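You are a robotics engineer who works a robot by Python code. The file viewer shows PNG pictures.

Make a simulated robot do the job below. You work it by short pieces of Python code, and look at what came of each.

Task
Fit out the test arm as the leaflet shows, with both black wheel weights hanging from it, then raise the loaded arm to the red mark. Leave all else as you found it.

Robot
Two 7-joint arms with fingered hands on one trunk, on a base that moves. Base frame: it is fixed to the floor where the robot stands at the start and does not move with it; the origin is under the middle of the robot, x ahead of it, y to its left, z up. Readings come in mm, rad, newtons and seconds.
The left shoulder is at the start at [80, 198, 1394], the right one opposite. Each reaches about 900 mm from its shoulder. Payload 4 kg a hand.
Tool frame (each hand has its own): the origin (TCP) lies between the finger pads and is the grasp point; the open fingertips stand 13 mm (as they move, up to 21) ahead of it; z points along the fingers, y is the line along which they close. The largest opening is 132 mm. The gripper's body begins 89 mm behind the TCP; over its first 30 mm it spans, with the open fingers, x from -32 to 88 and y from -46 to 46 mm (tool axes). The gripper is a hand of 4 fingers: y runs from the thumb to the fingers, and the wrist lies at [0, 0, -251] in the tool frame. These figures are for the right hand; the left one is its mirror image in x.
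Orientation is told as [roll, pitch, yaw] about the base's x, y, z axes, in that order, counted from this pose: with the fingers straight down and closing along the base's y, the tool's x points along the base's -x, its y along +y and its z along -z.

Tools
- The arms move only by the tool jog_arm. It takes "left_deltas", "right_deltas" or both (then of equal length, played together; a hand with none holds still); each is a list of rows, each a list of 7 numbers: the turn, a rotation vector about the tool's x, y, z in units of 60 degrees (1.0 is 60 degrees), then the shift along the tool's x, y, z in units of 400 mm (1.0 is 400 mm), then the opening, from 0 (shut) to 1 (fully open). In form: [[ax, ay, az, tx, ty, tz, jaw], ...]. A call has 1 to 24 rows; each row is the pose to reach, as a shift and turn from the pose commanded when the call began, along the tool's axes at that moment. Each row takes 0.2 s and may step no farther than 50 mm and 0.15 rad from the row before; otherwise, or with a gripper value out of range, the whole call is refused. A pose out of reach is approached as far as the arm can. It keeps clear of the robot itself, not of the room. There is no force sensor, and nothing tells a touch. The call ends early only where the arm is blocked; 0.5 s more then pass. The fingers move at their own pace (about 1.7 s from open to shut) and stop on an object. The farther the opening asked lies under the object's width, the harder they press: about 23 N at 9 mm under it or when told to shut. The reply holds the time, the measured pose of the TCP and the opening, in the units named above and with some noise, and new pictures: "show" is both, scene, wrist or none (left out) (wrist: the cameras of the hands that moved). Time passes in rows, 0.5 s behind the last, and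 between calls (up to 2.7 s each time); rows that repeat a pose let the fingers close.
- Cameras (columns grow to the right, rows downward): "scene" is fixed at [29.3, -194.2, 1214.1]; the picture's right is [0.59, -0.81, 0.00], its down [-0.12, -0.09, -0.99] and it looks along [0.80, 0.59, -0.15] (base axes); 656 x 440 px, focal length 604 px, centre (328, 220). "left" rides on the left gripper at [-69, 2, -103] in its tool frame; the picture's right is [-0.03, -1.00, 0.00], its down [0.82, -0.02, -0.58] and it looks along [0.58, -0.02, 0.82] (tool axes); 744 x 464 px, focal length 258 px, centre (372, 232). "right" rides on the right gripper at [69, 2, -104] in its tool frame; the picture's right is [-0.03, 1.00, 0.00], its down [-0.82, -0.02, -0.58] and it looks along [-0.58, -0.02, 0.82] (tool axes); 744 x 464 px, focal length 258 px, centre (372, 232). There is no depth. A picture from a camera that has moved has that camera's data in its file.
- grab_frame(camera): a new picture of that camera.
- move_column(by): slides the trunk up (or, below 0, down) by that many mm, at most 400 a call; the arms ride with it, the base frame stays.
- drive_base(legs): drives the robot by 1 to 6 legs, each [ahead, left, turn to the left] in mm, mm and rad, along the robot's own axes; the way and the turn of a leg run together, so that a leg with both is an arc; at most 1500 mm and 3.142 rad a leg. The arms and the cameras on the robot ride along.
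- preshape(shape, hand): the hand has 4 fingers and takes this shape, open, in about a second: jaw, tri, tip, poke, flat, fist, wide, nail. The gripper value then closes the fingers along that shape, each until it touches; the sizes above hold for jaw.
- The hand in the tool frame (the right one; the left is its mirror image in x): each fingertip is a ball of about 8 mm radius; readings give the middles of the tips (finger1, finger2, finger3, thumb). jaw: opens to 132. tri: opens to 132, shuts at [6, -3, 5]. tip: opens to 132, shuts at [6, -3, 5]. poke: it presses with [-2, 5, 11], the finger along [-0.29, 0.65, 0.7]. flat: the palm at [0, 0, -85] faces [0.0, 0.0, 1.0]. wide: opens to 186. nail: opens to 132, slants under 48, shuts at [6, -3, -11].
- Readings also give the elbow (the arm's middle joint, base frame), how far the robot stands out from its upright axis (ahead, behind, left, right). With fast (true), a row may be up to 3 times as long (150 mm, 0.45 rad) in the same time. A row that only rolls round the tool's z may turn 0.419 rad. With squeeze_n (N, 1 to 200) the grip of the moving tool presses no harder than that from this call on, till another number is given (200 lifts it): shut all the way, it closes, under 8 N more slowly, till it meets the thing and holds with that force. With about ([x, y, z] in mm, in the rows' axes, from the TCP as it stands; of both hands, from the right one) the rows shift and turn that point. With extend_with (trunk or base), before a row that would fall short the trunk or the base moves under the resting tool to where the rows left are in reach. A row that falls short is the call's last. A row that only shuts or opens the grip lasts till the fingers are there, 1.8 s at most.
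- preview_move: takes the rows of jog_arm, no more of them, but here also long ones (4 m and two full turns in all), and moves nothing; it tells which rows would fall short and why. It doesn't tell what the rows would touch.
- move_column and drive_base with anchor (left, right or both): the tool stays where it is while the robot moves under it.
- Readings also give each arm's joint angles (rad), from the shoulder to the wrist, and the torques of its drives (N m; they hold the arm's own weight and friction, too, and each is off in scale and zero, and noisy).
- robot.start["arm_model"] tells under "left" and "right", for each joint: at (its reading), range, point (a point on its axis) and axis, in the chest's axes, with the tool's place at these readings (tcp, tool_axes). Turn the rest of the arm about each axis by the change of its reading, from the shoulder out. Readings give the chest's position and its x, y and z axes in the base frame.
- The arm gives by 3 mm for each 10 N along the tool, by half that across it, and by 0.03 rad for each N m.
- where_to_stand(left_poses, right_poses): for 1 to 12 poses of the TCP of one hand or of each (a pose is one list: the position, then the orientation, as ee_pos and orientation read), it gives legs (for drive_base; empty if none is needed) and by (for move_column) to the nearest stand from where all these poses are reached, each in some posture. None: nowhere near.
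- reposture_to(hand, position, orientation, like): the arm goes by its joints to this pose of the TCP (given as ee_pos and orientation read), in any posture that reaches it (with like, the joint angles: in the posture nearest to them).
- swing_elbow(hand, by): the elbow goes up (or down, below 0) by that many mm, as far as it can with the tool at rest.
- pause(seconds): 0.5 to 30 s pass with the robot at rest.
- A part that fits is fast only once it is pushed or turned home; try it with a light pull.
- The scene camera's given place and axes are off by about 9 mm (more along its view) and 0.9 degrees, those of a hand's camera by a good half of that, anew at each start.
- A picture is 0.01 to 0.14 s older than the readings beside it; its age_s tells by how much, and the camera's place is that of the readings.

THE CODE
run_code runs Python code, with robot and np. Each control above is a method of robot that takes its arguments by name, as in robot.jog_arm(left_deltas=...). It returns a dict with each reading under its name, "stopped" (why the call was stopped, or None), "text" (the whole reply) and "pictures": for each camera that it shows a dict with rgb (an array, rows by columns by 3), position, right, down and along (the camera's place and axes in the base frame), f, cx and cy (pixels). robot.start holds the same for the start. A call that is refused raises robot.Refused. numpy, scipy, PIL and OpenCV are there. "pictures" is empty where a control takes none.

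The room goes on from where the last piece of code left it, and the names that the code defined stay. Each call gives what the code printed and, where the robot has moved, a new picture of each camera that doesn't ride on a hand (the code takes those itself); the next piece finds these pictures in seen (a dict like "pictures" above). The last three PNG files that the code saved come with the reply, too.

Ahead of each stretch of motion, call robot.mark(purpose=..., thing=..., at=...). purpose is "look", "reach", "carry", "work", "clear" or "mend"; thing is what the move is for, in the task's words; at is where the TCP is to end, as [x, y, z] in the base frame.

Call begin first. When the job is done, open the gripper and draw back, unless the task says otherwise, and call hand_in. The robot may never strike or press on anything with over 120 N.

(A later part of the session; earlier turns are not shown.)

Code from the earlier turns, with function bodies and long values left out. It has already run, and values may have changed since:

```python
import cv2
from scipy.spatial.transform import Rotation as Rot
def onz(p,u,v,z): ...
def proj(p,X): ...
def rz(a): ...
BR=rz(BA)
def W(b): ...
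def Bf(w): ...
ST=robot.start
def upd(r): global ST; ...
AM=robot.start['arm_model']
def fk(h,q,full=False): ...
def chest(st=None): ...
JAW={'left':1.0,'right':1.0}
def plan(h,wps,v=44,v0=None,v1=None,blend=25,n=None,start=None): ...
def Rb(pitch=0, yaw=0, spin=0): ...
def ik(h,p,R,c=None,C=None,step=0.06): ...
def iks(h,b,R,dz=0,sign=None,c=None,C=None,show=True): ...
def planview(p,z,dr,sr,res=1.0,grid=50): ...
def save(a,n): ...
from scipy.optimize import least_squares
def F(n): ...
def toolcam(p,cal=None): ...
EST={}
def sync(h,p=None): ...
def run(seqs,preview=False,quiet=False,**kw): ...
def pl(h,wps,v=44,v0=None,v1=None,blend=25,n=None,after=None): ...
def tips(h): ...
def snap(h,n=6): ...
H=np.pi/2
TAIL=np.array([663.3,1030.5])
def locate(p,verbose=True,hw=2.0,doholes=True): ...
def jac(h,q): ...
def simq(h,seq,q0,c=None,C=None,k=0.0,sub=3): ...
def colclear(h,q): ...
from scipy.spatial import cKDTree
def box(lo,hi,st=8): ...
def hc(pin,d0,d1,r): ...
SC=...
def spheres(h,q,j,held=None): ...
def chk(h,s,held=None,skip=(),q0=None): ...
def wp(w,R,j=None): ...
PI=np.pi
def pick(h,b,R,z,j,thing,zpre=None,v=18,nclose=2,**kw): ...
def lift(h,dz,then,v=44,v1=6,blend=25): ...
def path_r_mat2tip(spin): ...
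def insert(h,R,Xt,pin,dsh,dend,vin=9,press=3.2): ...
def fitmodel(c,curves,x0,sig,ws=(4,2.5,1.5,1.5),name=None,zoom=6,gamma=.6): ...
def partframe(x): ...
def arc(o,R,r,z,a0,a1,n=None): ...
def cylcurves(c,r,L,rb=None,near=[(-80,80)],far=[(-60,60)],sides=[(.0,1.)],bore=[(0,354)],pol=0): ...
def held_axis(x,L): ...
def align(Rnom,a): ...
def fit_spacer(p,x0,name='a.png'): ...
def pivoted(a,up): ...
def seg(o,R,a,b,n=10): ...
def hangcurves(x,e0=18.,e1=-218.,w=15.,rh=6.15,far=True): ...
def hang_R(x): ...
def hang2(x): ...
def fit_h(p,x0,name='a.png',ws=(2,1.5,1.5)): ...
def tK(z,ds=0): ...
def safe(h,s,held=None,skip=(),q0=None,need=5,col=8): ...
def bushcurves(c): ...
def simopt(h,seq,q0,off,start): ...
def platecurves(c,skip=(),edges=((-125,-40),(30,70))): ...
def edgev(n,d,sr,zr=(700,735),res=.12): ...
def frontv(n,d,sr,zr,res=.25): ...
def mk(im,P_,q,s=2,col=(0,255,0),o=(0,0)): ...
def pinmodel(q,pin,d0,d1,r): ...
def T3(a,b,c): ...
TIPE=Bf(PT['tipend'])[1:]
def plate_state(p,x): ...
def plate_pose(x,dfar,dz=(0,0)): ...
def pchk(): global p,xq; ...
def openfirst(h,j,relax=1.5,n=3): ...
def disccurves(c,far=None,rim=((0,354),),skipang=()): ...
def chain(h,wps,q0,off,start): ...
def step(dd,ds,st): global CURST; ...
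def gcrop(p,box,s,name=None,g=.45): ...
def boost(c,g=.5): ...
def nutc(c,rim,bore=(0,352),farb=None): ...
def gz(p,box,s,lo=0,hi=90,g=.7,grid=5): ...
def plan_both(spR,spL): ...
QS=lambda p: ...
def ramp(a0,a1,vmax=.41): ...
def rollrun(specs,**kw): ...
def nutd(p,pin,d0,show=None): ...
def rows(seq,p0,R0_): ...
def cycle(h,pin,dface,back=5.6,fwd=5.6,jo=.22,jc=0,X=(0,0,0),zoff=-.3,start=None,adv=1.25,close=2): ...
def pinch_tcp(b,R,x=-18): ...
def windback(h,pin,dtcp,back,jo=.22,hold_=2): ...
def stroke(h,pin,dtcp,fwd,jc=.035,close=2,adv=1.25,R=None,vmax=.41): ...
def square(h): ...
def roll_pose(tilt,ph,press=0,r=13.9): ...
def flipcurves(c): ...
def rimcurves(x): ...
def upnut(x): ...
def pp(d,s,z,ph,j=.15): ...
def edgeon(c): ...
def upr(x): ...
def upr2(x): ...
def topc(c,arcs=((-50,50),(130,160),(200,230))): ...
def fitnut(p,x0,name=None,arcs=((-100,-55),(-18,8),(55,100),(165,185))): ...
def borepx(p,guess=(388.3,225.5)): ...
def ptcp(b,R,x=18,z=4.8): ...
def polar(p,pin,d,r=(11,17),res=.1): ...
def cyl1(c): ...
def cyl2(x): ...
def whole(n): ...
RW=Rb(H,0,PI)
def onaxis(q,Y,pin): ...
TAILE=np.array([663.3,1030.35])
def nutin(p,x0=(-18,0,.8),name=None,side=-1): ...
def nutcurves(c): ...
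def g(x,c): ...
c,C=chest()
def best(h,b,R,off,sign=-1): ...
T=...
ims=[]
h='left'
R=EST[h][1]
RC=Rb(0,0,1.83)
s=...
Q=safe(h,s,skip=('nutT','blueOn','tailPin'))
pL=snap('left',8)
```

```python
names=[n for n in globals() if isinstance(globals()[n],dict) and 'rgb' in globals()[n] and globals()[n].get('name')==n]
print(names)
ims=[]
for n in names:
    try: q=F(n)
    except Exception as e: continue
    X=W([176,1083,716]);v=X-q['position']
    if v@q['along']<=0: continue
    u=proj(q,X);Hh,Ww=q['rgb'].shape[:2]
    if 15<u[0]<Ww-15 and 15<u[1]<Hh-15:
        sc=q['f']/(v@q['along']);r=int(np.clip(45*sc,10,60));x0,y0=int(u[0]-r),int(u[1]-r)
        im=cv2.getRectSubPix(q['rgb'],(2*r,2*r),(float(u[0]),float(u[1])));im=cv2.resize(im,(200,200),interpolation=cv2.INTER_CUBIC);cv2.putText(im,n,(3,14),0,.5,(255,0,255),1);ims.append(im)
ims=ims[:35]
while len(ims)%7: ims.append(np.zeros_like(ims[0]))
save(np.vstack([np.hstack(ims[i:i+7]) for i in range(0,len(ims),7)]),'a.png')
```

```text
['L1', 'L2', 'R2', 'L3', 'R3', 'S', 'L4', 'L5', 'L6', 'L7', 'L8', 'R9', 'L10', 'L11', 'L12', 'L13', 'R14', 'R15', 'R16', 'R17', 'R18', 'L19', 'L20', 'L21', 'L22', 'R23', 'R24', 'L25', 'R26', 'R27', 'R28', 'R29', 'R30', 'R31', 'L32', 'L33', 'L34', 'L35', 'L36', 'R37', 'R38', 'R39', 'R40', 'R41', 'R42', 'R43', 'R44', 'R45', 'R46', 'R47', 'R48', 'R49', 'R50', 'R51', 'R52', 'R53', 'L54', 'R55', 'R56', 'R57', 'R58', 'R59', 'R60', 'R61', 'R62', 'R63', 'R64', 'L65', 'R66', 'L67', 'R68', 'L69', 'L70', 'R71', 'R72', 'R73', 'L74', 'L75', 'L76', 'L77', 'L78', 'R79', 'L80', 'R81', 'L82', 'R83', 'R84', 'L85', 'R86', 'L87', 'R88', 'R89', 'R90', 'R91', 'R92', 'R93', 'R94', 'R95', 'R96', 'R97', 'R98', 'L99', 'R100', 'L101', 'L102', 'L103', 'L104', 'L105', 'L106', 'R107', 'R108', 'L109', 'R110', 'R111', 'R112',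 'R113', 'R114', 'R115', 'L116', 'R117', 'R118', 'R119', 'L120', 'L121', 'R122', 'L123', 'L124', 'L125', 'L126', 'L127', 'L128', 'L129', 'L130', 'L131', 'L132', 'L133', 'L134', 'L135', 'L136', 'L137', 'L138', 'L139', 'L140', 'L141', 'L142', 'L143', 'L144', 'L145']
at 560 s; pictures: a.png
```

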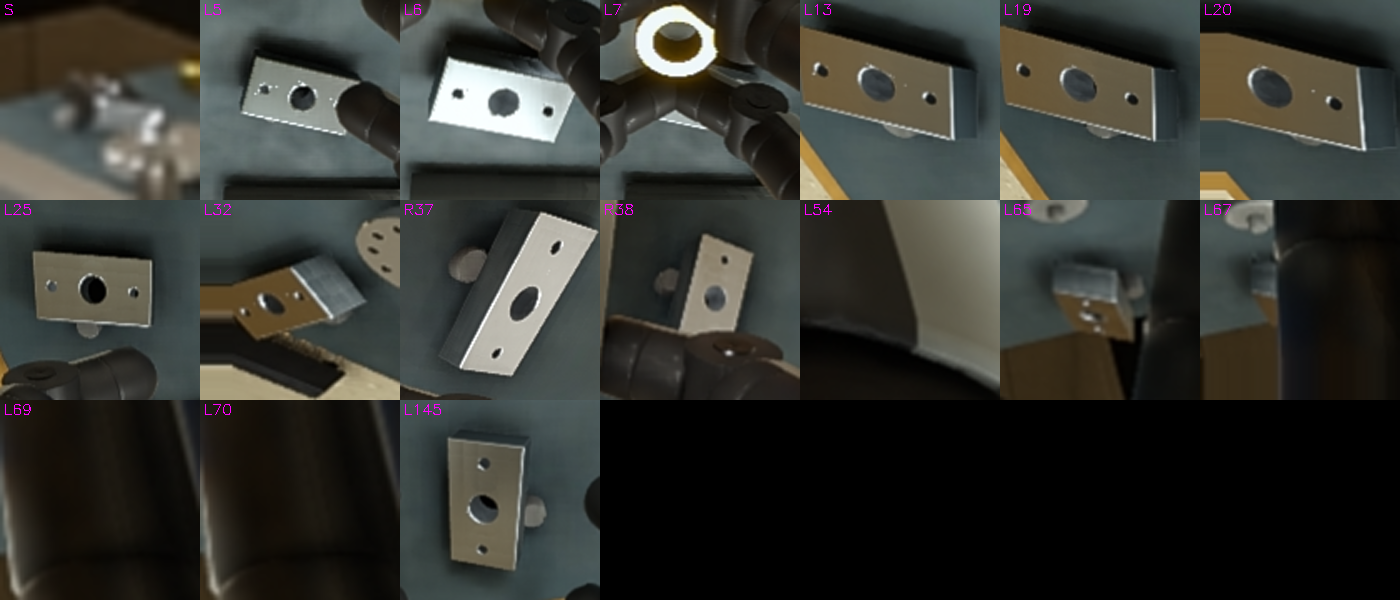

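```python
def plate(x):
    o=W(x[:3]);R=BR@rz(x[3])@Rot.from_rotvec([x[4],x[5],0]).as_matrix();return o,R   # top-face centre; local x long side, z up
def seg(o,R,a,b,n=14): return o+np.linspace(a,b,n)@R.T
def plcurves(x,cam=None,side=True):
    o,R=plate(x);L,Wd,T,rb,rs,xs=x[6:12];a,b=L/2,Wd/2;e=.85
    out=[(seg(o,R,[-a*e,b,0],[a*e,b,0]),0),(seg(o,R,[-a*e,-b,0],[a*e,-b,0]),0),(seg(o,R,[a,-b*e,0],[a,b*e,0],8),0),(seg(o,R,[-a,-b*e,0],[-a,b*e,0],8),0)]
    out+=[(arc(o,R,rb,0,0,350,24),0),(arc(o+R[:,0]*xs,R,rs,0,0,330,10),0),(arc(o-R[:,0]*xs,R,rs,0,0,330,10),0)]
    return out
# corner picks in L145
q=F('L145');px=lambda u,v:(222+u/4-.375,60+v/4-.375)
pts={'c1':px(524,348),'c2':px(709,367),'c3':px(686,666),'c4':px(531,639),'h':px(609,519),'s1':px(610,410),'s2':px(606,615)}
def model(x):
    o,R=plate(x);L,Wd,T,rb,rs,xs=x[6:12];a,b=L/2,Wd/2
    return {k:o+R@v for k,v in {'c1':[-a,-b,0],'c2':[-a,b,0],'c3':[a,b,0],'c4':[a,-b,0],'h':[0,0,0],'s1':[-xs,0,0],'s2':[xs,0,0]}.items()}
x0=np.array([179,1081,722,1.31,0,0,50,26,12,5.3,2,15.])
def f(x): m=model(x);return np.r_[np.concatenate([proj(q,m[k])-pts[k] for k in pts]),(x[2]-722)*2,(x[8:11]-x0[8:11])]
s_=least_squares(f,x0);xp=s_.x;print(xp.round(3),abs(s_.fun).max())
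def overlay(x,ns,name):
    ims=[]
    for n in ns:
        q=F(n);o,R=plate(x);u=proj(q,o);sc=q['f']/((o-q['position'])@q['along']);r=int(np.clip(40*sc,10,80));x0,y0=int(u[0]-r),int(u[1]-r);z=460/(2*r)
        im=cv2.warpAffine(q['rgb'],np.array([[z,0,-(x0-.5)*z-.5],[0,z,-(y0-.5)*z-.5]]),(460,460),flags=cv2.INTER_CUBIC);im=(255*(im/255.)**.7).astype(np.uint8)
        L,Wd,T=x[6:9];P_=[p for p,_ in plcurves(x)]+[seg(o,R,[sa*L/2,sb*Wd/2,0],[sa*L/2,sb*Wd/2,-T],6) for sa in(-1,1) for sb in(-1,1)]
        for p in proj(q,np.vstack(P_)): cv2.circle(im,tuple(((p-[x0,y0]+.5)*z).astype(int).tolist()),1,(255,0,0),-1)
        cv2.putText(im,n,(3,14),0,.5,(255,0,255),1);ims.append(im)
    save(np.vstack([np.hstack(ims[:3]),np.hstack(ims[3:6])]),name)
overlay(xp,['L145','L5','L6','L13','L25','R37'],'a.png')
```

```text
[ 181.969 1082.294  722.       1.324    0.282   -0.013   47.7     26.136   12.       5.3      2.      16.62 ] 0.5302169304669064
at 560 s; pictures: a.png
```

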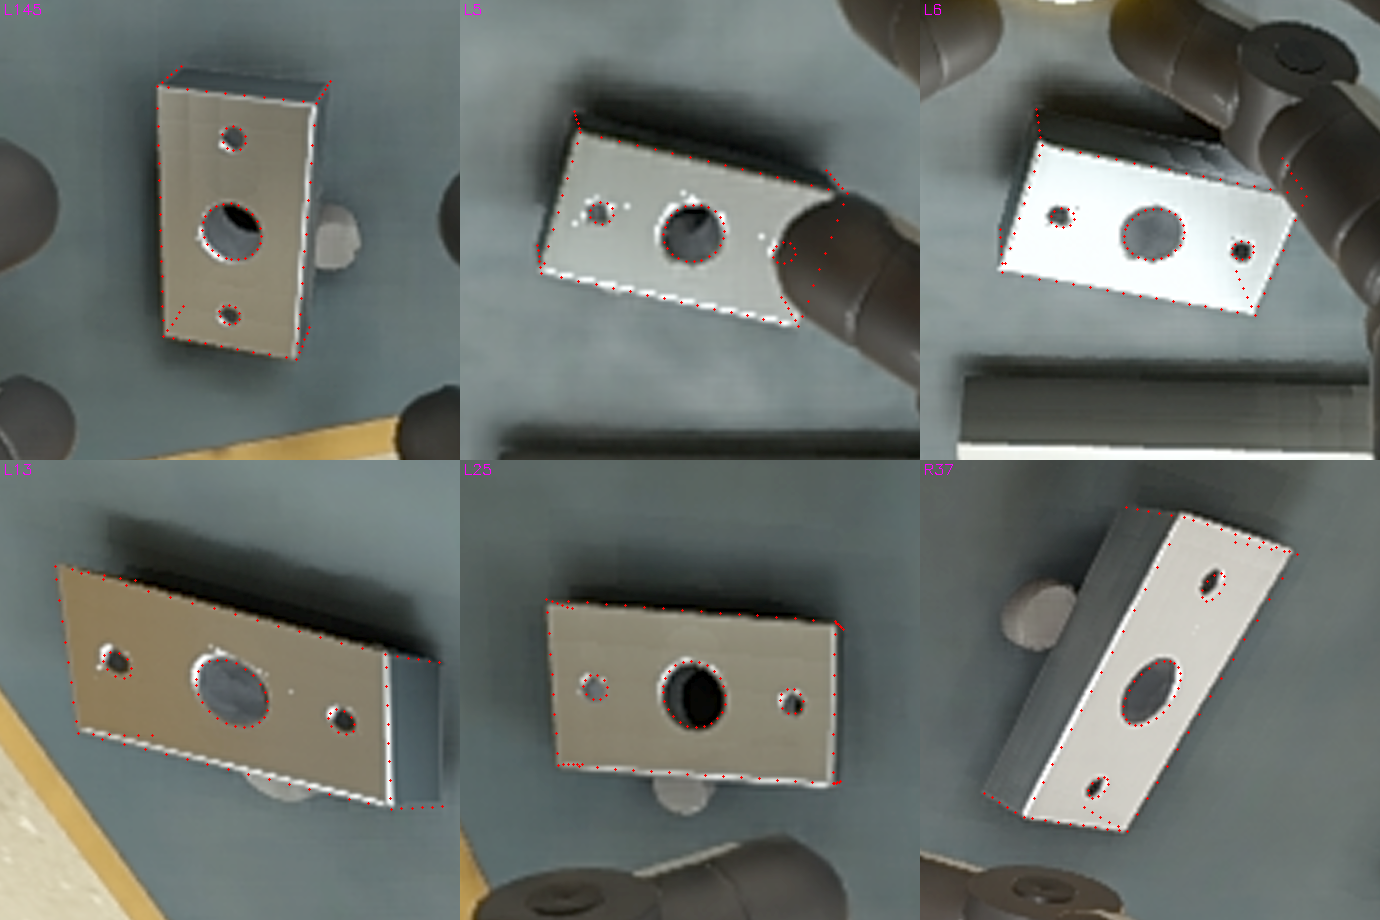

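```python
q=F('L145')
xpl=fitmodel(q,lambda x:plcurves(np.r_[x[:2],722.,x[2:5],x[5],x[6],12,x[7],2,x[8]]),[*xp[:2],*xp[3:6],47.7,26.1,5.3,16.6],[1,1,.05,.05,.05,.5,.5,.3,.5],ws=(1.5,1.5))
xP=np.r_[xpl[:2],722.,xpl[2:5],xpl[5],xpl[6],12,xpl[7],2,xpl[8]]
o,Rp=plate(xP);RG=np.c_[Rp[:,1],Rp[:,0],-Rp[:,2]]
tg=o-RG@[-18.1,0,-.6];print(Bf(tg).round(1),(BR.T@RG).round(3))
for sx,sy in((-18,37),(-18,-37),(18,37),(18,-37),(18,8)): print(Bf(tg+RG@[sx,sy,5]).round(1))
print('post',Bf(onz(q,222+735/4,60+525/4,714)).round(1))
sync(h,pL)
SC['clamp']=np.array([Bf(o+Rp@[a,b,c]) for a in np.linspace(-24,24,13) for b in np.linspace(-13,13,7) for c in(0,-6,-12)])
SC['barL']=box([275,1040,706],[308,1047,714],4)
s=pl(h,[(tg-RG[:,2]*26,RG,.45)],v=30,v1=6);Q=chk(h,s);print(len(s))
s2=pl(h,[(tg,RG,.45)],v=10,v1=3,after=s);Q=chk(h,s2)
```

```text
fit [ 181.944 1082.326    1.327    0.305   -0.006   47.843   26.251    5.338   16.749] sd [0.049 0.07  0.004 0.02  0.016 0.345 0.194 0.072 0.188] med 0.13 n 88
[ 165.  1086.5  726.9] [[-0.926  0.242 -0.29 ]
 [ 0.229  0.97   0.078]
 [ 0.3    0.006 -0.954]]
[ 189.2 1118.7  716.9]
[ 171.3 1046.9  716.5]
[ 155.9 1126.9  727.7]
[ 137.9 1055.1  727.3]
[ 148.8 1098.8  727.5]
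post [ 163.6 1092.1  714. ]
sync left [ 1.5 -0.6 -0.7] [-1.6 -4.9 -0.6]
left check: column 98.0 end q [ 0.26  0.35  1.1   0.08  0.67 -2.27  1.89] margins [1.55 1.11 0.28 0.05 2.14 0.59 1.11] miss 0.0 min|q6| 2.11
  near: {'clamp': (17, 'finger', 19), 'nbench': (17, 'finger', 19)} of 20
20
left check: column 98.0 end q [ 0.26  0.31  1.07  0.12  0.64 -2.21  1.86] margins [1.55 1.11 0.28 0.05 2.14 0.59 1.11] miss 0.0 min|q6| 2.11
  near: {'clamp': (6, 'finger', 24), 'nbench': (14, 'finger', 22), 'bench': (2, 'finger', 24)} of 25
at 560 s; pictures: none, as the robot has not moved
```

```python
r=run({h:s2},preview=True);iks(h,Bf(tg),RG)
print(Q[::4].round(2))
```

```text
25 rows: every row is in reach
left [ 165.011 1086.526  726.858] n 5 f 1.50..1.74 [ 0.26  0.3   0.87  0.44  0.77 -2.41  1.97  1.62  0.41]
[[ 0.32 -0.04  1.38  0.37  0.72 -2.12  0.21  0.  ]
 [ 0.28  0.    1.38  0.3   0.66 -2.12  0.57  0.  ]
 [ 0.26  0.08  1.34  0.22  0.62 -2.14  0.96  0.  ]
 [ 0.25  0.19  1.26  0.14  0.62 -2.19  1.35  0.  ]
 [ 0.25  0.3   1.16  0.09  0.65 -2.25  1.74  0.  ]
 [ 0.26  0.35  1.1   0.09  0.67 -2.26  1.89  0.  ]
 [ 0.26  0.31  1.07  0.12  0.64 -2.21  1.86  0.  ]]
at 560 s; pictures: scene
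```

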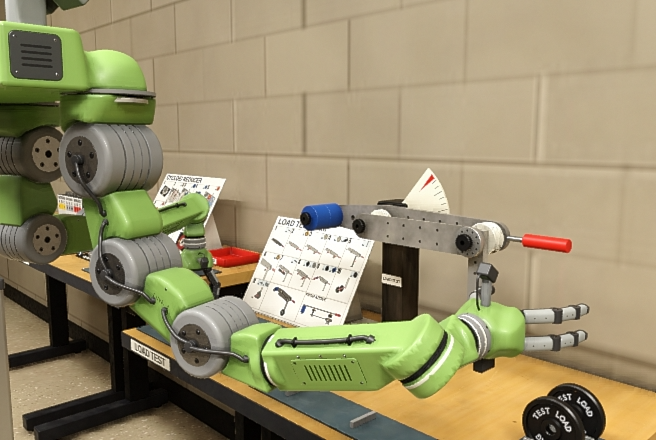

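```python
robot.mark(purpose='reach',thing='clamp plate',at=tg.tolist())
run({h:s})
pL=snap('left',8);locate(pL)
q=F(pL['name'])
xq=fitmodel(q,lambda x:plcurves(np.r_[x,xP[6:]]),xP[:6],[2,2,2,.03,.05,.05],ws=(3,2,1.5),name='a.png')
print(xP[:6].round(3))
```

```text
left at [ 174.2 1083.6  751.3] err [ 1.6 -0.9 -0.3] rot [2. 4. 1.] grip 59.0 q [ 0.25  0.35  1.14  0.06  0.68 -2.28  1.9 ] t 563.9
pic L146
L146 tracked 1 holes 0 med 0.25 max 0.25 pn [-0.2  0.2  0.6] [-0.3 -0.4  0.1] []
fit [ 181.483 1082.47   722.305    1.326    0.263    0.009] sd [0.206 0.079 0.259 0.008 0.011 0.013] med 0.24 n 88
[ 181.944 1082.326  722.       1.327    0.305   -0.006]
at 564 s; pictures: scene, a.png
```

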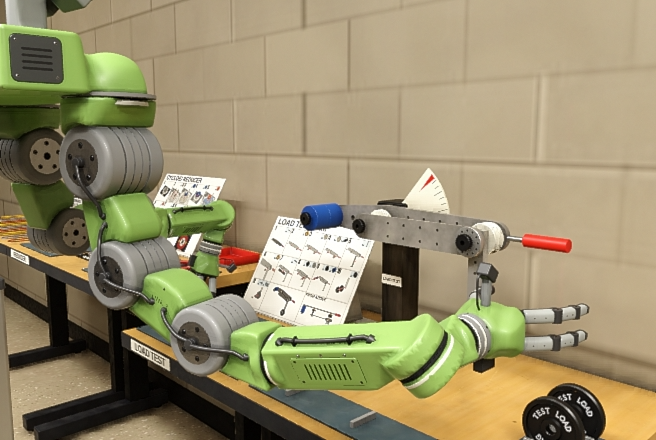

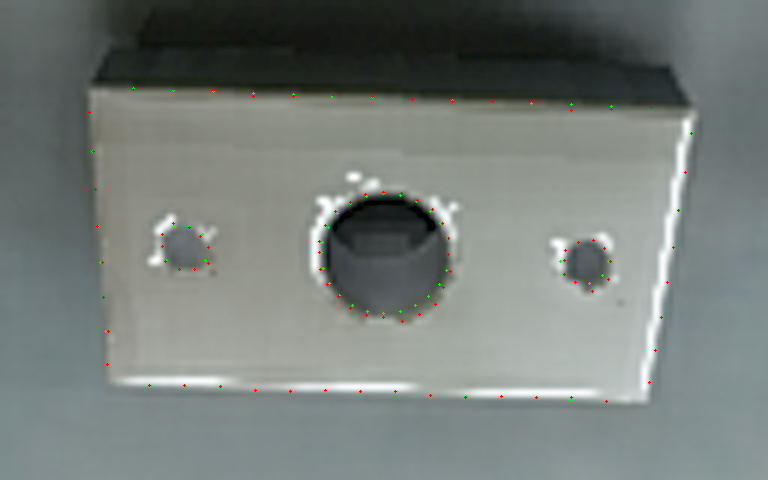

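```python
xP[:6]=[181.7,1082.4,722.2,1.326,.28,0]
o,Rp=plate(xP);RG=np.c_[Rp[:,1],Rp[:,0],-Rp[:,2]];tg=o-RG@[-18.1,0,-.4]
sync(h,pL)
s=pl(h,[(tg,RG,.44)],v=10,v1=3)
run({h:s});tips(h)
pL=snap('left',6)
def plate_in_tool(p,x0,name=None):
    c=toolcam(p)
    def cur(x):
        o=np.array(x[:3]);R=Rot.from_rotvec(x[3:6]).as_matrix()@np.array([[0,1,0],[1,0,0],[0,0,-1.]]);L,Wd,T,rb,rs,xs=xP[6:12];a,b=L/2,Wd/2;e=.6
        return [(seg(o,R,[-a*e,b,0],[a*e,b,0]),0),(seg(o,R,[-a*e,-b,0],[a*e,-b,0]),0),(seg(o,R,[-a*e,-b,-T],[a*e,-b,-T]),0),(arc(o,R,rb,0,0,350,30),0),(arc(o+R[:,0]*xs,R,rs,0,0,330,10),0),(arc(o-R[:,0]*xs,R,rs,0,0,330,10),0)]
    return fitmodel(c,cur,x0,[2,2,2,.05,.1,.05],ws=(4,2.5,1.5,1.5),name=name)
xt=plate_in_tool(pL,[-18.1,0,-.4,0,0,0],'a.png')
```

```text
sync left [ 0.6 -0.7  0.2] [0.8 3.9 0.8]
left at [ 165.7 1086.7  726.1] err [ 1.   0.1 -0.7] rot [-0.  0. -7.] grip 59.0 q [ 0.27  0.26  1.14  0.12  0.64 -2.2   1.84] t 565.2
left tips [[-18.0, 36.7, 4.9], [17.5, 36.5, 5.2], [18.0, -37.1, 5.2], [-18.2, -36.8, 5.7]] w 59.0
pic L147
fit [-17.841  -0.1    -0.197   0.011  -0.004  -0.009] sd [0.163 0.08  0.358 0.023 0.009 0.011] med 0.40 n 92
at 565 s; pictures: scene, a.png
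```

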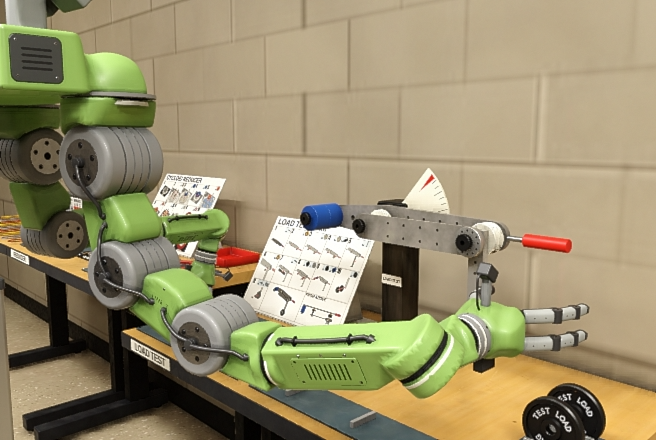

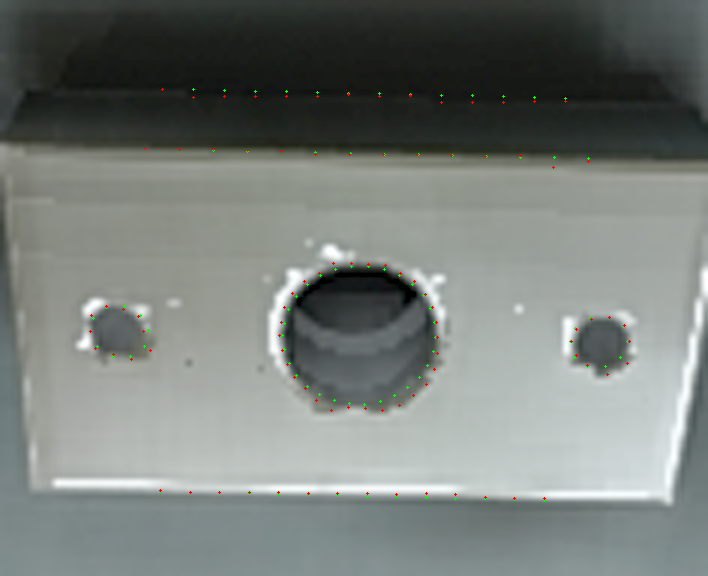

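```python
p0,R=EST[h]
run({h:[(p0,R,.38),(p0,R,.34),(p0,R,.28),(p0,R,.28)]});tips(h)
robot.mark(purpose='carry',thing='clamp plate, taken along toward the hanger',at=W([120,700,900]).tolist())
run({h:pl(h,[(p0+[0,0,28],R,.28)],v=9,v0=3,v1=9)});tips(h)
pL=snap('left',6);xt=plate_in_tool(pL,[-18.1,0,-.4,0,0,0],'a.png')
save(gcrop(pL,(222,90,522,300),4,g=.7),'b.png')
```

```text
left at [ 166.1 1086.9  727.5] err [1.4 0.3 0.7] rot [ 1. -1. -6.] grip 35.8 q [ 0.27  0.26  1.14  0.12  0.64 -2.2   1.84] t 567.1
left tips [[-17.9, 29.4, 5.8], [18.4, 14.4, 2.8], [18.8, -15.1, 2.9], [-18.4, -29.9, 5.5]] w 35.8
left at [ 165.5 1087.2  753.7] err [ 0.8  0.6 -1.1] rot [ 0. -0. -7.] grip 39.1 q [ 0.27  0.26  1.24  0.07  0.69 -2.27  1.87] t 568.4
left tips [[-18.1, 29.7, 5.5], [18.3, 22.0, 4.2], [17.9, -23.1, 3.9], [-18.4, -29.9, 5.5]] w 39.1
pic L148
fit [-17.085  -0.045   1.739   0.002  -0.066   0.004] sd [0.133 0.095 0.308 0.026 0.007 0.013] med 0.48 n 92
at 568 s; pictures: scene, a.png, b.png
```

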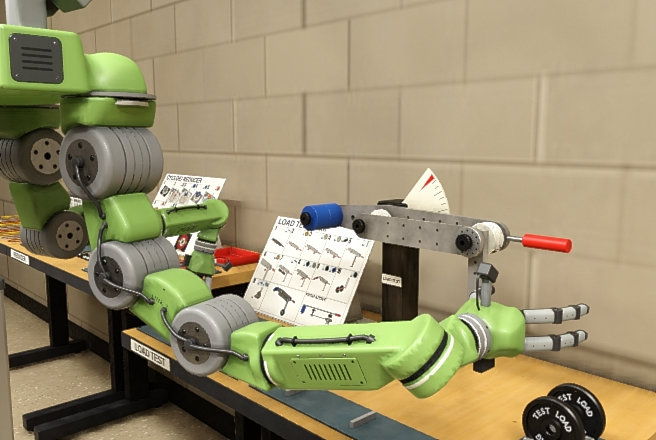

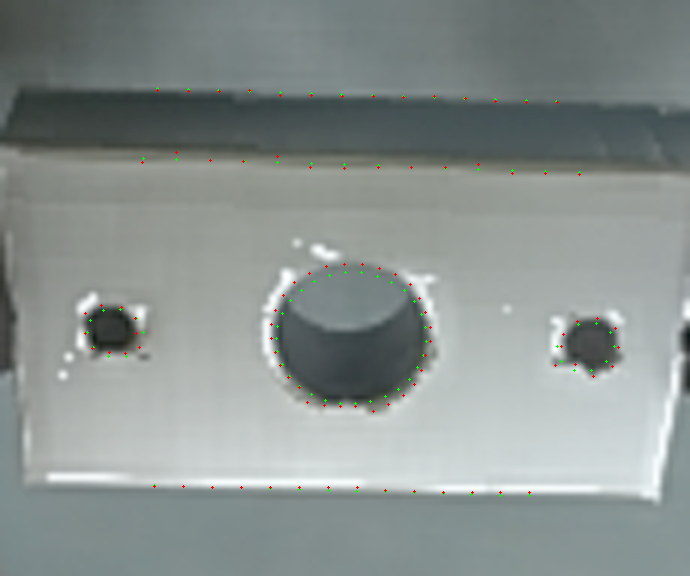

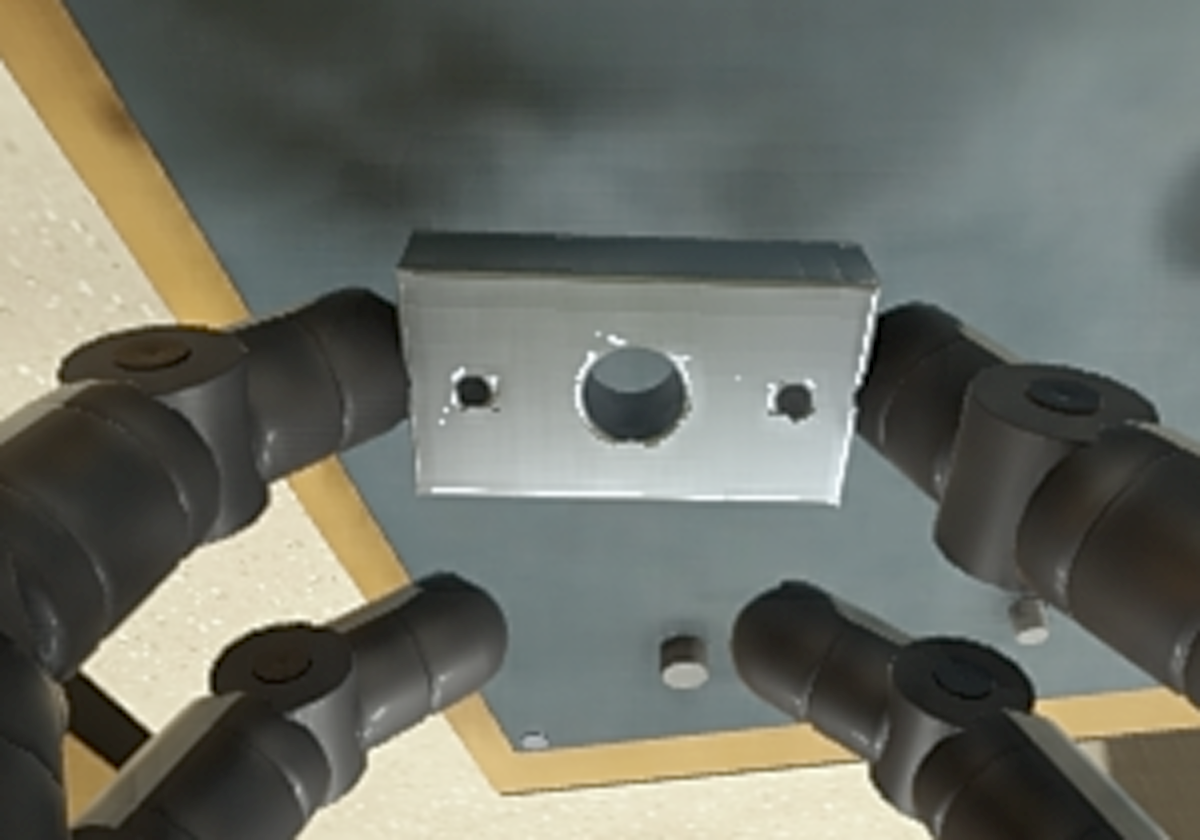

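```python
del SC['clamp']
c,C=chest()
qR=np.array(ST['right_joint angles']);qL=np.array(ST['left_joint angles'])
RL0=Rb(H,0,0)
def evalst(off):
    o=BR@np.array(off,float);c2=c+o
    pR=EST['right'][0]
    seq=[(pR-o*t,RW,.9) for t in np.linspace(0,1,15)]
    Qa=simq('right',seq,qR);q=Qa[-1,:7];res={'anch':min(colclear('right',x) for x in Qa)}
    cur=(pR,RW)
    for nm,wps in [('w1',[[150,68,790],[213,68,762]]),('peg1',[[213,68,800],[180,200,830],[175,243,830],[240,243,830]]),('w2',[[170,243,830],[180,120,800],[240,68,762],[293,68,762]]),('peg2',[[293,68,800],[200,90,810],[175,243,830],[225,243,830]]),('park',[[170,243,830],[170,60,930]])]:
        s=plan('right',[(W(b),RW,.9) for b in wps],start=cur);Q=simq('right',s,q,c2,C);q=Q[-1,:7];cur=s[-1][:2]
        lim=np.array(AM['right']['range']);res[nm]=(round(min(colclear('right',x) for x in Q)),round(Q[:,7].max()),np.minimum(Q[:,:7]-lim[:,0],lim[:,1]-Q[:,:7]).min().round(2).item())
    s=plan('left',[(W([130,900,900]),RL0,.2)],start=EST['left']);Q=simq('left',s,qL);q=Q[-1,:7];cur=(s[-1][0]+o,RL0);lim=np.array(AM['left']['range'])
    for nm,wps in [('Lpeg',[(W([150,243,812]),RL0,.2),(W([205,243,812]),RL0,.2)]),('Lturn',[(W([200,243,830]),RL0@rz(a),.2) for a in (1.5,3,4.5,5.8)])]:
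        s=plan('left',wps,start=cur);Q=simq('left',s,q,c2,C);q=Q[-1,:7];cur=s[-1][:2]
        res[nm]=(round(min(colclear('left',x) for x in Q)),round(Q[:,7].max()),np.minimum(Q[:,:6]-lim[:6,0],lim[:6,1]-Q[:,:6]).min().round(2).item(),Q[[0,-1],6].round(1).tolist())
    print(off,res)
for off in [(-40,-250,0),(-40,-250,-70),(-60,-230,-70),(-40,-200,-100),(-70,-280,-70),(-40,-320,-70)]: evalst(off)
```

```text
(-40, -250, 0) {'anch': np.float64(0.6293594741349295), 'w1': (3, 0, 0.56), 'peg1': (6, 0, 0.54), 'w2': (8, 0, 0.56), 'peg2': (9, 0, 0.57), 'park': (0, 0, 0.46), 'Lpeg': (-36, 540, 0.0, [2.8, 3.0]), 'Lturn': (-32, 1083, 0.0, [-3.0, -1.0])}
(-40, -250, -70) {'anch': np.float64(1.240525226949684), 'w1': (2, 0, 0.55), 'peg1': (-11, 0, 0.38), 'w2': (-12, 0, 0.37), 'peg2': (-12, 0, 0.39), 'park': (-16, 0, 0.35), 'Lpeg': (76, 91, 0.07, [2.8, 3.0]), 'Lturn': (115, 488, 0.0, [3.0, -2.4])}
(-60, -230, -70) {'anch': np.float64(16.704676666891128), 'w1': (18, 0, 0.62), 'peg1': (2, 0, 0.48), 'w2': (-2, 0, 0.48), 'peg2': (-1, 0, 0.48), 'park': (-3, 0, 0.45), 'Lpeg': (76, 510, 0.0, [2.8, 3.0]), 'Lturn': (119, 732, 0.0, [3.0, -2.3])}
(-40, -200, -100) {'anch': np.float64(25.0784597113033), 'w1': (24, 0, 0.58), 'peg1': (-1, 0, 0.45), 'w2': (0, 0, 0.44), 'peg2': (0, 0, 0.45), 'park': (-2, 0, 0.41), 'Lpeg': (76, 707, 0.0, [2.8, 3.0]), 'Lturn': (117, 84, 0.02, [3.0, -2.4])}
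(-70, -280, -70) {'anch': np.float64(9.493412090480966), 'w1': (10, 0, 0.55), 'peg1': (0, 0, 0.38), 'w2': (-6, 0, 0.36), 'peg2': (-6, 0, 0.38), 'park': (-13, 0, 0.35), 'Lpeg': (75, 387, 0.0, [2.8, 3.0]), 'Lturn': (119, 54, 0.0, [3.0, -2.5])}
(-40, -320, -70) {'anch': np.float64(-10.685417136858561), 'w1': (-9, 0, 0.37), 'peg1': (-4, 0, 0.09), 'w2': (-8, 0, 0.07), 'peg2': (-3, 0, 0.03), 'park': (-19, 0, 0.0), 'Lpeg': (76, 127, 0.0, [2.8, 3.0]), 'Lturn': (109, 6, 0.01, [3.0, -2.6])}
at 568 s; pictures: none, as the robot has not moved
```

```python
def evalR(dz):
    o=np.array([0,0,dz]);c2=c+o;q=qR;cur=(EST['right'][0]+o,RW);res={}
    for nm,wps in [('w1',[[150,68,775],[213,68,762]]),('peg1',[[213,68,800],[180,200,830],[175,243,830],[240,243,830]]),('w2',[[170,243,830],[180,120,800],[240,68,762],[293,68,762]]),('peg2',[[293,68,800],[200,90,810],[175,243,830],[225,243,830]]),('park',[[170,243,830],[170,60,900]])]:
        s=plan('right',[(W(b),RW,.9) for b in wps],start=cur);Q=simq('right',s,q,c2,C);q=Q[-1,:7];cur=s[-1][:2]
        lim=np.array(AM['right']['range']);low=min((c2+C@p)[2] for x in Q for p in fk('right',x[:7],True)[2][3:4])
        res[nm]=(round(min(colclear('right',x) for x in Q)),round(Q[:,7].max()),np.minimum(Q[:,:7]-lim[:,0],lim[:,1]-Q[:,:7]).min().round(2).item(),round(low))
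    print(dz,res)
for dz in(-130,-160,-200): evalR(dz)
RLp=Rb(H,0,PI)
def evalL(off,wait=[130,900,1010]):
    o=BR@np.array(off,float);c2=c+o;res={}
    s=plan('left',[(W(wait),RLp,.2)],start=EST['left']);Q=simq('left',s,qL);q=Q[-1,:7];cur=(s[-1][0]+o,RLp);lim=np.array(AM['left']['range']);res['wait']=round(min(colclear('left',x) for x in Q))
    for nm,wps in [('Lpeg',[(W([150,243,848]),RLp,.2),(W([205,243,848]),RLp,.2)]),('wing',[(W([150,243,848]),RLp,.2),wp([20,560,930],Rb(.9,0,PI),.2),(W([248,851,760]),Rb(0,0,PI),.2),(W([248,851,725]),Rb(0,0,PI),.2)]),
                   ('back',[(W([248,851,770]),Rb(0,0,PI-.1),.2),wp([20,560,930],Rb(.9,0,1.9),.2),(W([150,243,830]),Rb(H,0,.6),.2),(W([185,243,830]),Rb(H,0,.55),.2)]),('Lturn',[(W([190,243,830]),Rb(H,0,.55+a),.2) for a in (1.5,3,4.5,5.7)])]:
        s=plan('left',wps,start=cur);Q=simq('left',s,q,c2,C);q=Q[-1,:7];cur=s[-1][:2]
        res[nm]=(round(min(colclear('left',x) for x in Q)),round(Q[:,7].max()),np.minimum(Q[:,:6]-lim[:6,0],lim[:6,1]-Q[:,:6]).min().round(2).item(),Q[[0,-1],6].round(1).tolist())
    print(off,res)
for off in [(0,-260,0),(0,-260,-80),(0,-320,-80),(0,-320,-160),(-30,-320,-100),(0,-380,-100)]: evalL(off)
```

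```text
-130 {'w1': (116, 0, 0.58, 801), 'peg1': (41, 0, 0.61, 767), 'w2': (38, 0, 0.34, 766), 'peg2': (35, 0, 0.39, 772), 'park': (33, 0, 0.67, 772)}
-160 {'w1': (117, 0, 0.63, 775), 'peg1': (41, 0, 0.66, 743), 'w2': (39, 0, 0.43, 742), 'peg2': (37, 0, 0.46, 746), 'park': (34, 0, 0.64, 746)}
-200 {'w1': (118, 0, 0.65, 740), 'peg1': (43, 0, 0.63, 713), 'w2': (41, 0, 0.5, 712), 'peg2': (40, 0, 0.52, 715), 'park': (37, 0, 0.58, 715)}
(0, -260, 0) {'wait': 42, 'Lpeg': (62, 0, 0.08, [-0.7, 0.4]), 'wing': (31, 0, 0.48, [0.4, -1.2]), 'back': (16, 0, 0.24, [-1.1, 3.0]), 'Lturn': (107, 0, 0.24, [3.0, -2.7])}
(0, -260, -80) {'wait': 42, 'Lpeg': (62, 0, 0.07, [-0.7, 0.2]), 'wing': (30, 0, 0.42, [0.2, -1.1]), 'back': (13, 0, 0.24, [-1.0, 2.8]), 'Lturn': (106, 0, 0.03, [2.8, -2.5])}
(0, -320, -80) {'wait': 42, 'Lpeg': (63, 0, 0.08, [-0.7, 0.1]), 'wing': (20, 0, 0.37, [0.1, -1.2]), 'back': (0, 0, 0.2, [-1.1, 2.7]), 'Lturn': (106, 0, 0.09, [2.7, -2.6])}
(0, -320, -160) {'wait': 42, 'Lpeg': (63, 0, 0.07, [-0.7, -0.1]), 'wing': (21, 0, 0.21, [-0.1, -1.1]), 'back': (9, 0, 0.06, [-1.0, 2.5]), 'Lturn': (104, 0, 0.03, [2.5, -2.8])}
(-30, -320, -100) {'wait': 42, 'Lpeg': (62, 0, 0.08, [-0.7, 0.0]), 'wing': (25, 0, 0.28, [0.0, -1.2]), 'back': (11, 0, 0.19, [-1.2, 2.7]), 'Lturn': (110, 0, 0.05, [2.6, -2.6])}
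(0, -380, -100) {'wait': 42, 'Lpeg': (62, 0, 0.08, [-0.7, -0.1]), 'wing': (8, 0, 0.27, [-0.1, -1.3]), 'back': (-5, 0, 0.12, [-1.3, 2.6]), 'Lturn': (102, 0, 0.03, [2.6, -2.7])}
at 568 s; pictures: none, as the robot has not moved
```

```python
h='left';p0,R=EST[h]
HP=[(-18+x,y,7,7) for x in(-7,7) for y in(-17,0,17)]
s=[(p0+[0,0,3],R,.22)]
s=pl(h,[(W([150,1070,810]),Rb(0,0,.7),.2),wp([30,970,1040],Rb(.8,0,1.9),.2),(W([110,880,1000]),RLp,.2)],v=42,v0=12,v1=8,after=s)
Q=safe(h,s,held=HP);print(len(s))
run({h:s});tips(h)
pL=snap('left',6);locate(pL);xt=plate_in_tool(pL,xt,'a.png')
```

```text
left check: column -2.0 end q [-0.41 -1.02  0.75  2.24 -0.69 -0.66 -0.63] margins [1.46 0.13 0.07 0.04 2.02 0.54 1.12] miss 0.0 min|q6| 0.66
  near: {'nbench': (20, 'finger', 0)} of 30
Traceback (most recent call last):
  File "code246", line 5, in <module>
    Q=safe(h,s,held=HP);print(len(s))
  File "code83", line 5, in safe
    if bad or cl<col or Q[:,7].max()>3: raise RuntimeError(f'not run: {bad} column {cl:.0f} miss {Q[:,7].max():.1f}')
                                        ^^^^^^^^^^^^^^^^^^^^^^^^^^^^^^^^^^^^^^^^^^^^^^^^^^^^^^^^^^^^^^^^^^^^^^^^^^^^^
RuntimeError: not run: {} column -2 miss 0.0
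at 568 s; pictures: none, as the robot has not moved
```

```python
import io,contextlib
for wait,pit in [([190,880,930],H),([185,800,930],H),([185,760,940],H),([170,720,940],H),([185,800,920],1.3)]:
    Rw_=Rb(pit,0,PI)
    s=[(p0+[0,0,3],R,.22)]
    s=pl(h,[(W([165,1065,800]),Rb(0,0,.6),.2),(W([190,960,850]),Rb(.75,0,1.9),.2),(W(wait),Rw_,.2)],v=42,v0=12,v1=8,after=s)
    print(wait,len(s));Q=chk(h,s,held=HP)
```

```text
[190, 880, 930] 30
left check: column 0.0 end q [-0.26 -0.81  0.81  1.82 -0.75 -0.42 -0.64] margins [1.58 0.31 0.09 0.04 2.07 0.58 1.12] miss 0.0 min|q6| 0.42
  near: {'nbench': (20, 'finger', 0)} of 30
[185, 800, 930] 30
left check: column 0.0 end q [-0.58 -0.73  0.85  1.71 -1.01 -0.75 -0.25] margins [1.29 0.32 0.09 0.04 1.85 0.58 1.12] miss 0.0 min|q6| 0.75
  near: {'nbench': (20, 'finger', 0)} of 30
[185, 760, 940] 30
left check: column 0.0 end q [-0.7  -0.67  0.91  1.63 -1.02 -0.89 -0.19] margins [1.17 0.33 0.09 0.04 1.84 0.58 1.12] miss 0.0 min|q6| 0.89
  near: {'nbench': (20, 'finger', 0)} of 30
[170, 720, 940] 30
left check: column 0.0 end q [-0.84 -0.63  0.94  1.54 -1.05 -1.04 -0.09] margins [1.03 0.33 0.09 0.04 1.81 0.58 1.12] miss 0.0 min|q6| 1.04
  near: {'nbench': (20, 'finger', 0)} of 30
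[185, 800, 920] 30
left check: column -0.0 end q [-0.56 -0.78  1.04  1.71 -0.48 -1.02 -0.59] margins [1.31 0.34 0.09 0.04 2.06 0.58 1.12] miss 0.0 min|q6| 1.02
  near: {'nbench': (20, 'finger', 0)} of 30
at 568 s; pictures: none, as the robot has not moved
```

```python
print([round(colclear(h,q)) for q in Q]);print(Q[::3].round(2))
def trypath(wps,v=42):
    s=pl(h,wps,v=v,v0=12,v1=8,after=[(p0+[0,0,3],R,.22)]);Q=chk(h,s,held=HP);print(len(s),[round(colclear(h,q)) for q in Q]);return s
sA=trypath([(W([175,1060,800]),Rb(0,0,.4),.2),(W([235,930,860]),Rb(.9,0,1.0),.2),(W([190,760,930]),Rb(H,0,PI),.2)])
sB=trypath([(W([175,1060,800]),Rb(0,0,.4),.2),(W([220,880,860]),Rb(.9,0,.9),.2),(W([185,720,930]),Rb(H,0,1.6),.2)])
sC=trypath([(W([175,1060,800]),Rb(0,0,.3),.2),(W([230,930,880]),Rb(.7,0,.4),.2),(W([215,820,930]),Rb(1.15,0,.6),.2)])
```

```text
[148, 142, 127, 108, 91, 75, 61, 46, 34, 23, 12, 3, 0, 1, 2, 2, 2, 6, 18, 31, 45, 58, 70, 74, 76, 78, 80, 82, 83, 83]
[[ 0.27  0.27  1.23  0.07  0.69 -2.28  1.88  0.  ]
 [ 0.28  0.03  1.45  0.23  0.75 -2.27  1.67  0.  ]
 [ 0.26 -0.25  1.56  0.55  0.76 -2.22  1.38  0.  ]
 [ 0.17 -0.47  1.55  0.87  0.62 -2.07  1.05  0.  ]
 [ 0.11 -0.64  1.49  1.16  0.52 -1.87  0.69  0.  ]
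 [ 0.09 -0.74  1.38  1.39  0.48 -1.65  0.29  0.  ]
 [-0.01 -0.79  1.28  1.56  0.36 -1.46 -0.02  0.  ]
 [-0.23 -0.81  1.19  1.66  0.06 -1.32 -0.16  0.  ]
 [-0.41 -0.81  1.11  1.71 -0.22 -1.19 -0.32  0.  ]
 [-0.53 -0.79  1.05  1.71 -0.43 -1.06 -0.52  0.  ]]
left check: column 4.0 end q [-0.69 -0.81  1.15  1.41 -1.15 -0.84 -0.05] margins [1.18 0.35 0.07 0.04 1.72 0.58 1.12] miss 0.0 min|q6| 0.84
  near: {'nbench': (20, 'finger', 0)} of 32
32 [148, 141, 123, 100, 78, 56, 36, 20, 6, 4, 9, 13, 19, 28, 40, 51, 62, 72, 78, 79, 80, 82, 83, 85, 86, 87, 88, 89, 89, 90, 90, 90]
left check: column 9.0 end q [-0.8  -0.63  0.99  1.44 -1.09 -0.98  1.49] margins [1.07 0.35 0.06 0.04 1.77 0.58 1.12] miss 0.0 min|q6| 0.98
  near: {'nbench': (20, 'finger', 0)} of 22
22 [148, 141, 123, 101, 77, 51, 30, 10, 9, 18, 28, 39, 52, 71, 76, 80, 84, 89, 92, 95, 96, 96]
left check: column 6.0 end q [-0.41 -0.81  1.32  1.51 -0.17 -1.14  1.75] margins [1.45 0.34 0.04 0.04 2.08 0.58 1.12] miss 0.0 min|q6| 1.14
  near: {'nbench': (20, 'finger', 0)} of 16
16 [148, 141, 122, 98, 74, 52, 33, 16, 6, 14, 26, 43, 62, 74, 75, 76]
at 568 s; pictures: none, as the robot has not moved
```

```python
safe(h,sB,held=HP)
run({h:sB});tips(h)
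pL=snap('left',6);locate(pL);xt=plate_in_tool(pL,xt,'a.png')
dzv=np.array([0,0,-150.])
for h_ in('left','right'):
    q_=np.array(ST[h_+'_joint angles']);S_=spheres(h_,q_,JAW[h_],HP if h_=='left' else None);P_=Bf(np.array([a[0] for a in S_]))+dzv;r_=np.array([a[1] for a in S_])
    print(h_,{k:round((cKDTree(v).query(P_)[0]-r_).min()) for k,v in SC.items() if (cKDTree(v).query(P_)[0]-r_).min()<40},[(a[2],P_[i].round().tolist()) for i,a in enumerate(S_) if a[2] in('elbow','wrist')],np.where((P_[:,0]>-r_),P_[:,2]-r_-706,99).min().round())
```

```text
left check: column 9.0 end q [-0.8  -0.63  0.99  1.44 -1.09 -0.98  1.49] margins [1.07 0.35 0.06 0.04 1.77 0.58 1.12] miss 0.0 min|q6| 0.98
  near: {'nbench': (20, 'finger', 0)} of 22
left at [184.4 720.1 930.2] err [-0.6  0.1  0.2] rot [-3. -3. -4.] grip 33.2 q [-0.81 -0.67  1.06  1.39 -1.12 -0.98  1.52] t 573.5
left tips [[-18.2, 28.8, 5.0], [18.3, 6.4, -1.1], [18.3, -6.6, -1.4], [-17.8, -29.0, 4.6]] w 33.2
pic L149
L149 tracked 49 holes 0 med 0.11 max 1.01 pn [ 0.6 -0.1  0.4] [-0.7  0.3  0.1] ['lf19', 'lh16']
fit [-16.9     0.341   2.456   0.024  -0.038  -0.008] sd [0.13  0.083 0.288 0.023 0.007 0.011] med 0.38 n 92
left {'postN2': 22} [('elbow', [-278.0, 945.0, 752.0]), ('wrist', [-70.0, 720.0, 781.0])] 19.0
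right {} [('elbow', [-223.0, 358.0, 787.0]), ('wrist', [-133.0, 66.0, 813.0])] 61.0
at 574 s; pictures: scene, a.png
```

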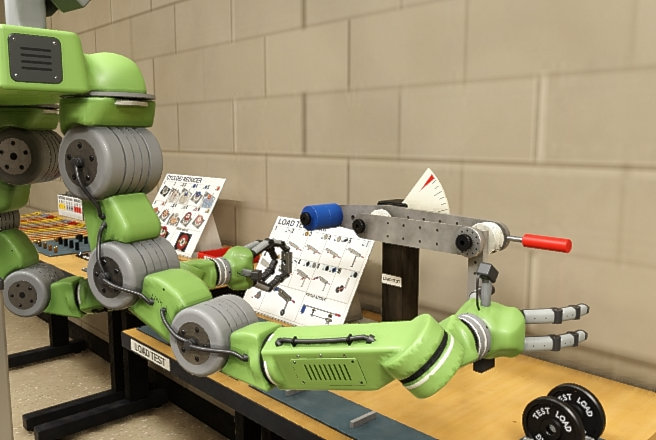

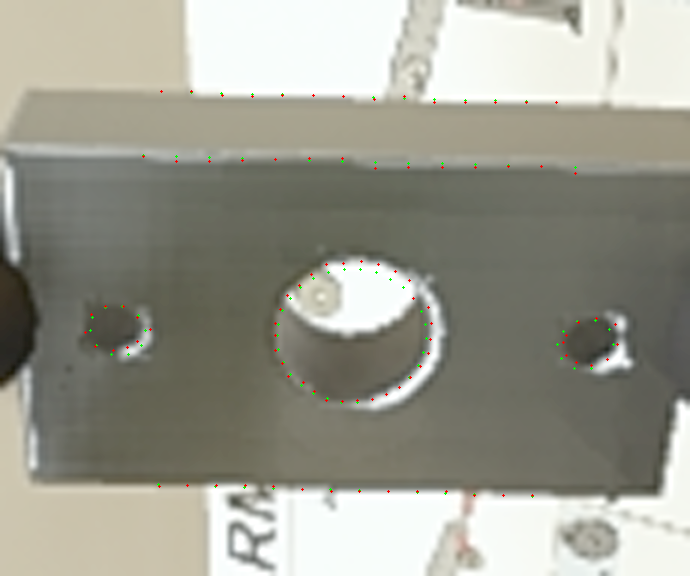

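```python
robot.mark(purpose='reach',thing='first black wheel weight',at=W([213,68,762]).tolist())
r=upd(robot.move_column(by=-130));print(r.get('stopped'),Bf(chest()[0]).round(1))
pL=snap('left',6);locate(pL);sync('left',pL);xt=plate_in_tool(pL,xt)
pR=snap('right',10);locate(pR);sync('right',pR)
print(Bf(EST['left'][0]).round(1),Bf(EST['right'][0]).round(1))
save(gcrop(pR,(0,0,744,464),2,g=.6),'a.png')
```

```text
None [-353.5  743.9 1044.1]
pic L150
L150 tracked 61 holes 0 med 0.12 max 0.40 pn [0.5 0.6 0.1] [ 0.5 -0.2  0. ] []
sync left [  -1.5    0.5 -130.3] [-3.5 -3.7 -3.5]
fit [-16.868   0.46    2.452   0.02   -0.043  -0.005] sd [0.132 0.08  0.291 0.023 0.007 0.012] med 0.30 n 92
pic R151
R151 tracked 6 holes 0 med 0.33 max 0.62 pn [0.6 0.5 0.2] [ 0.5 -0.2 -0.4] []
sync right [   1.2    0.6 -129.2] [ 2.2 -1.1  5. ]
[183.5 720.5 799.7] [121.2  68.6 832.8]
at 576 s; pictures: scene, a.png
```

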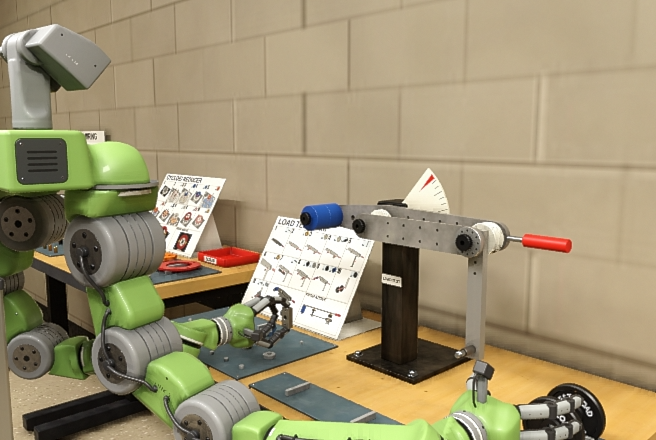

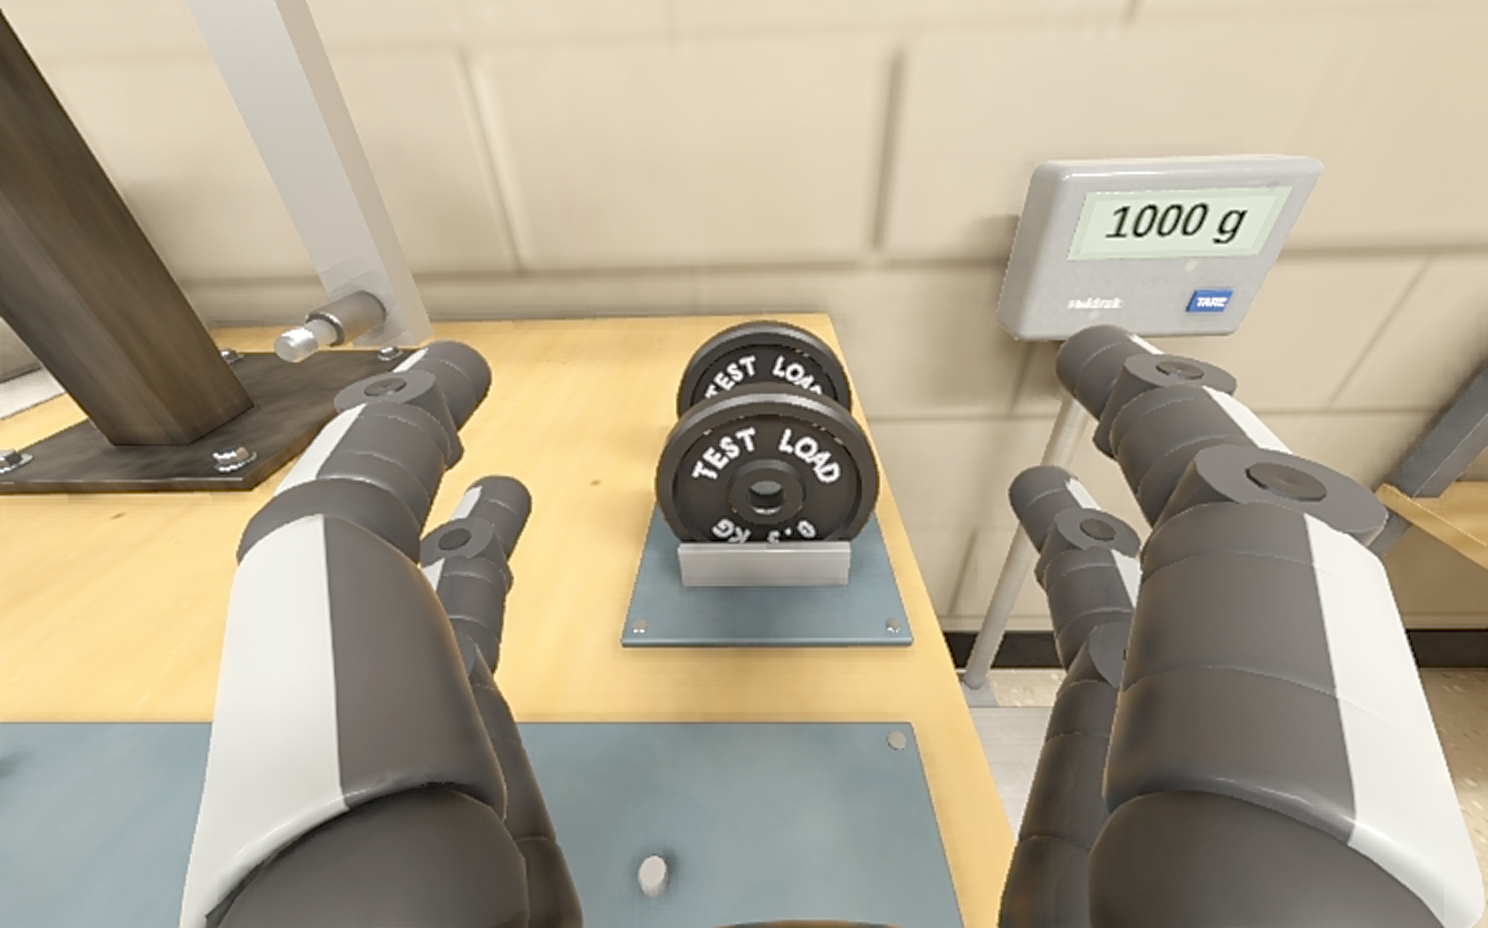

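```python
ims=[]
for n in names+['R151']:
    try: q=F(n)
    except Exception: continue
    if n not in('R68','R122','R151','R79','R107'): continue
def wview(n,ctr,half=70,z=None):
    q=F(n);u=proj(q,W(ctr));sc=q['f']/((W(ctr)-q['position'])@q['along']);r=half*sc;z=460/(2*r)
    im=cv2.warpAffine(q['rgb'],np.array([[z,0,-(u[0]-r)*z],[0,z,-(u[1]-r)*z]]),(460,460),flags=cv2.INTER_CUBIC);im=(255*(im/255.)**.5).astype(np.uint8)
    return im,lambda P_:((proj(q,P_)-[u[0]-r,u[1]-r])*z)
def wheel(x):
    o=W(x[:3]);R=BR@Rot.from_rotvec([0,x[3],x[4]]).as_matrix()@np.array([[0,0,1],[1,0,0],[0,1,0.]]);return o,R   # local z into the bench, y up
def draw(n,ctr,Ps,half=70):
    im,f=wview(n,ctr,half)
    for P_ in Ps:
        for p in f(P_): cv2.circle(im,tuple(p.astype(int).tolist()),1,(255,0,0),-1)
    cv2.putText(im,n,(3,14),0,.5,(255,0,255),1);return im
x1=[206,68,759,0,0];o,R=wheel(x1)
Ps=[arc(o,R,52,0,0,355,60),arc(o,R,52,16,0,355,60),arc(o,R,8,0,0,355,20)]
save(np.vstack([np.hstack([draw(n,[212,68,759],Ps) for n in('R151','R122','R79')]),np.hstack([draw(n,[212,68,759],Ps) for n in('R68','R107','R81')])]),'a.png')
save(np.hstack([gcrop(R68,(540,170,680,260),4,g=1),gcrop(R122,(480,140,620,230),4,g=1)]),'b.png')
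```

```text
at 576 s; pictures: a.png, b.png
```

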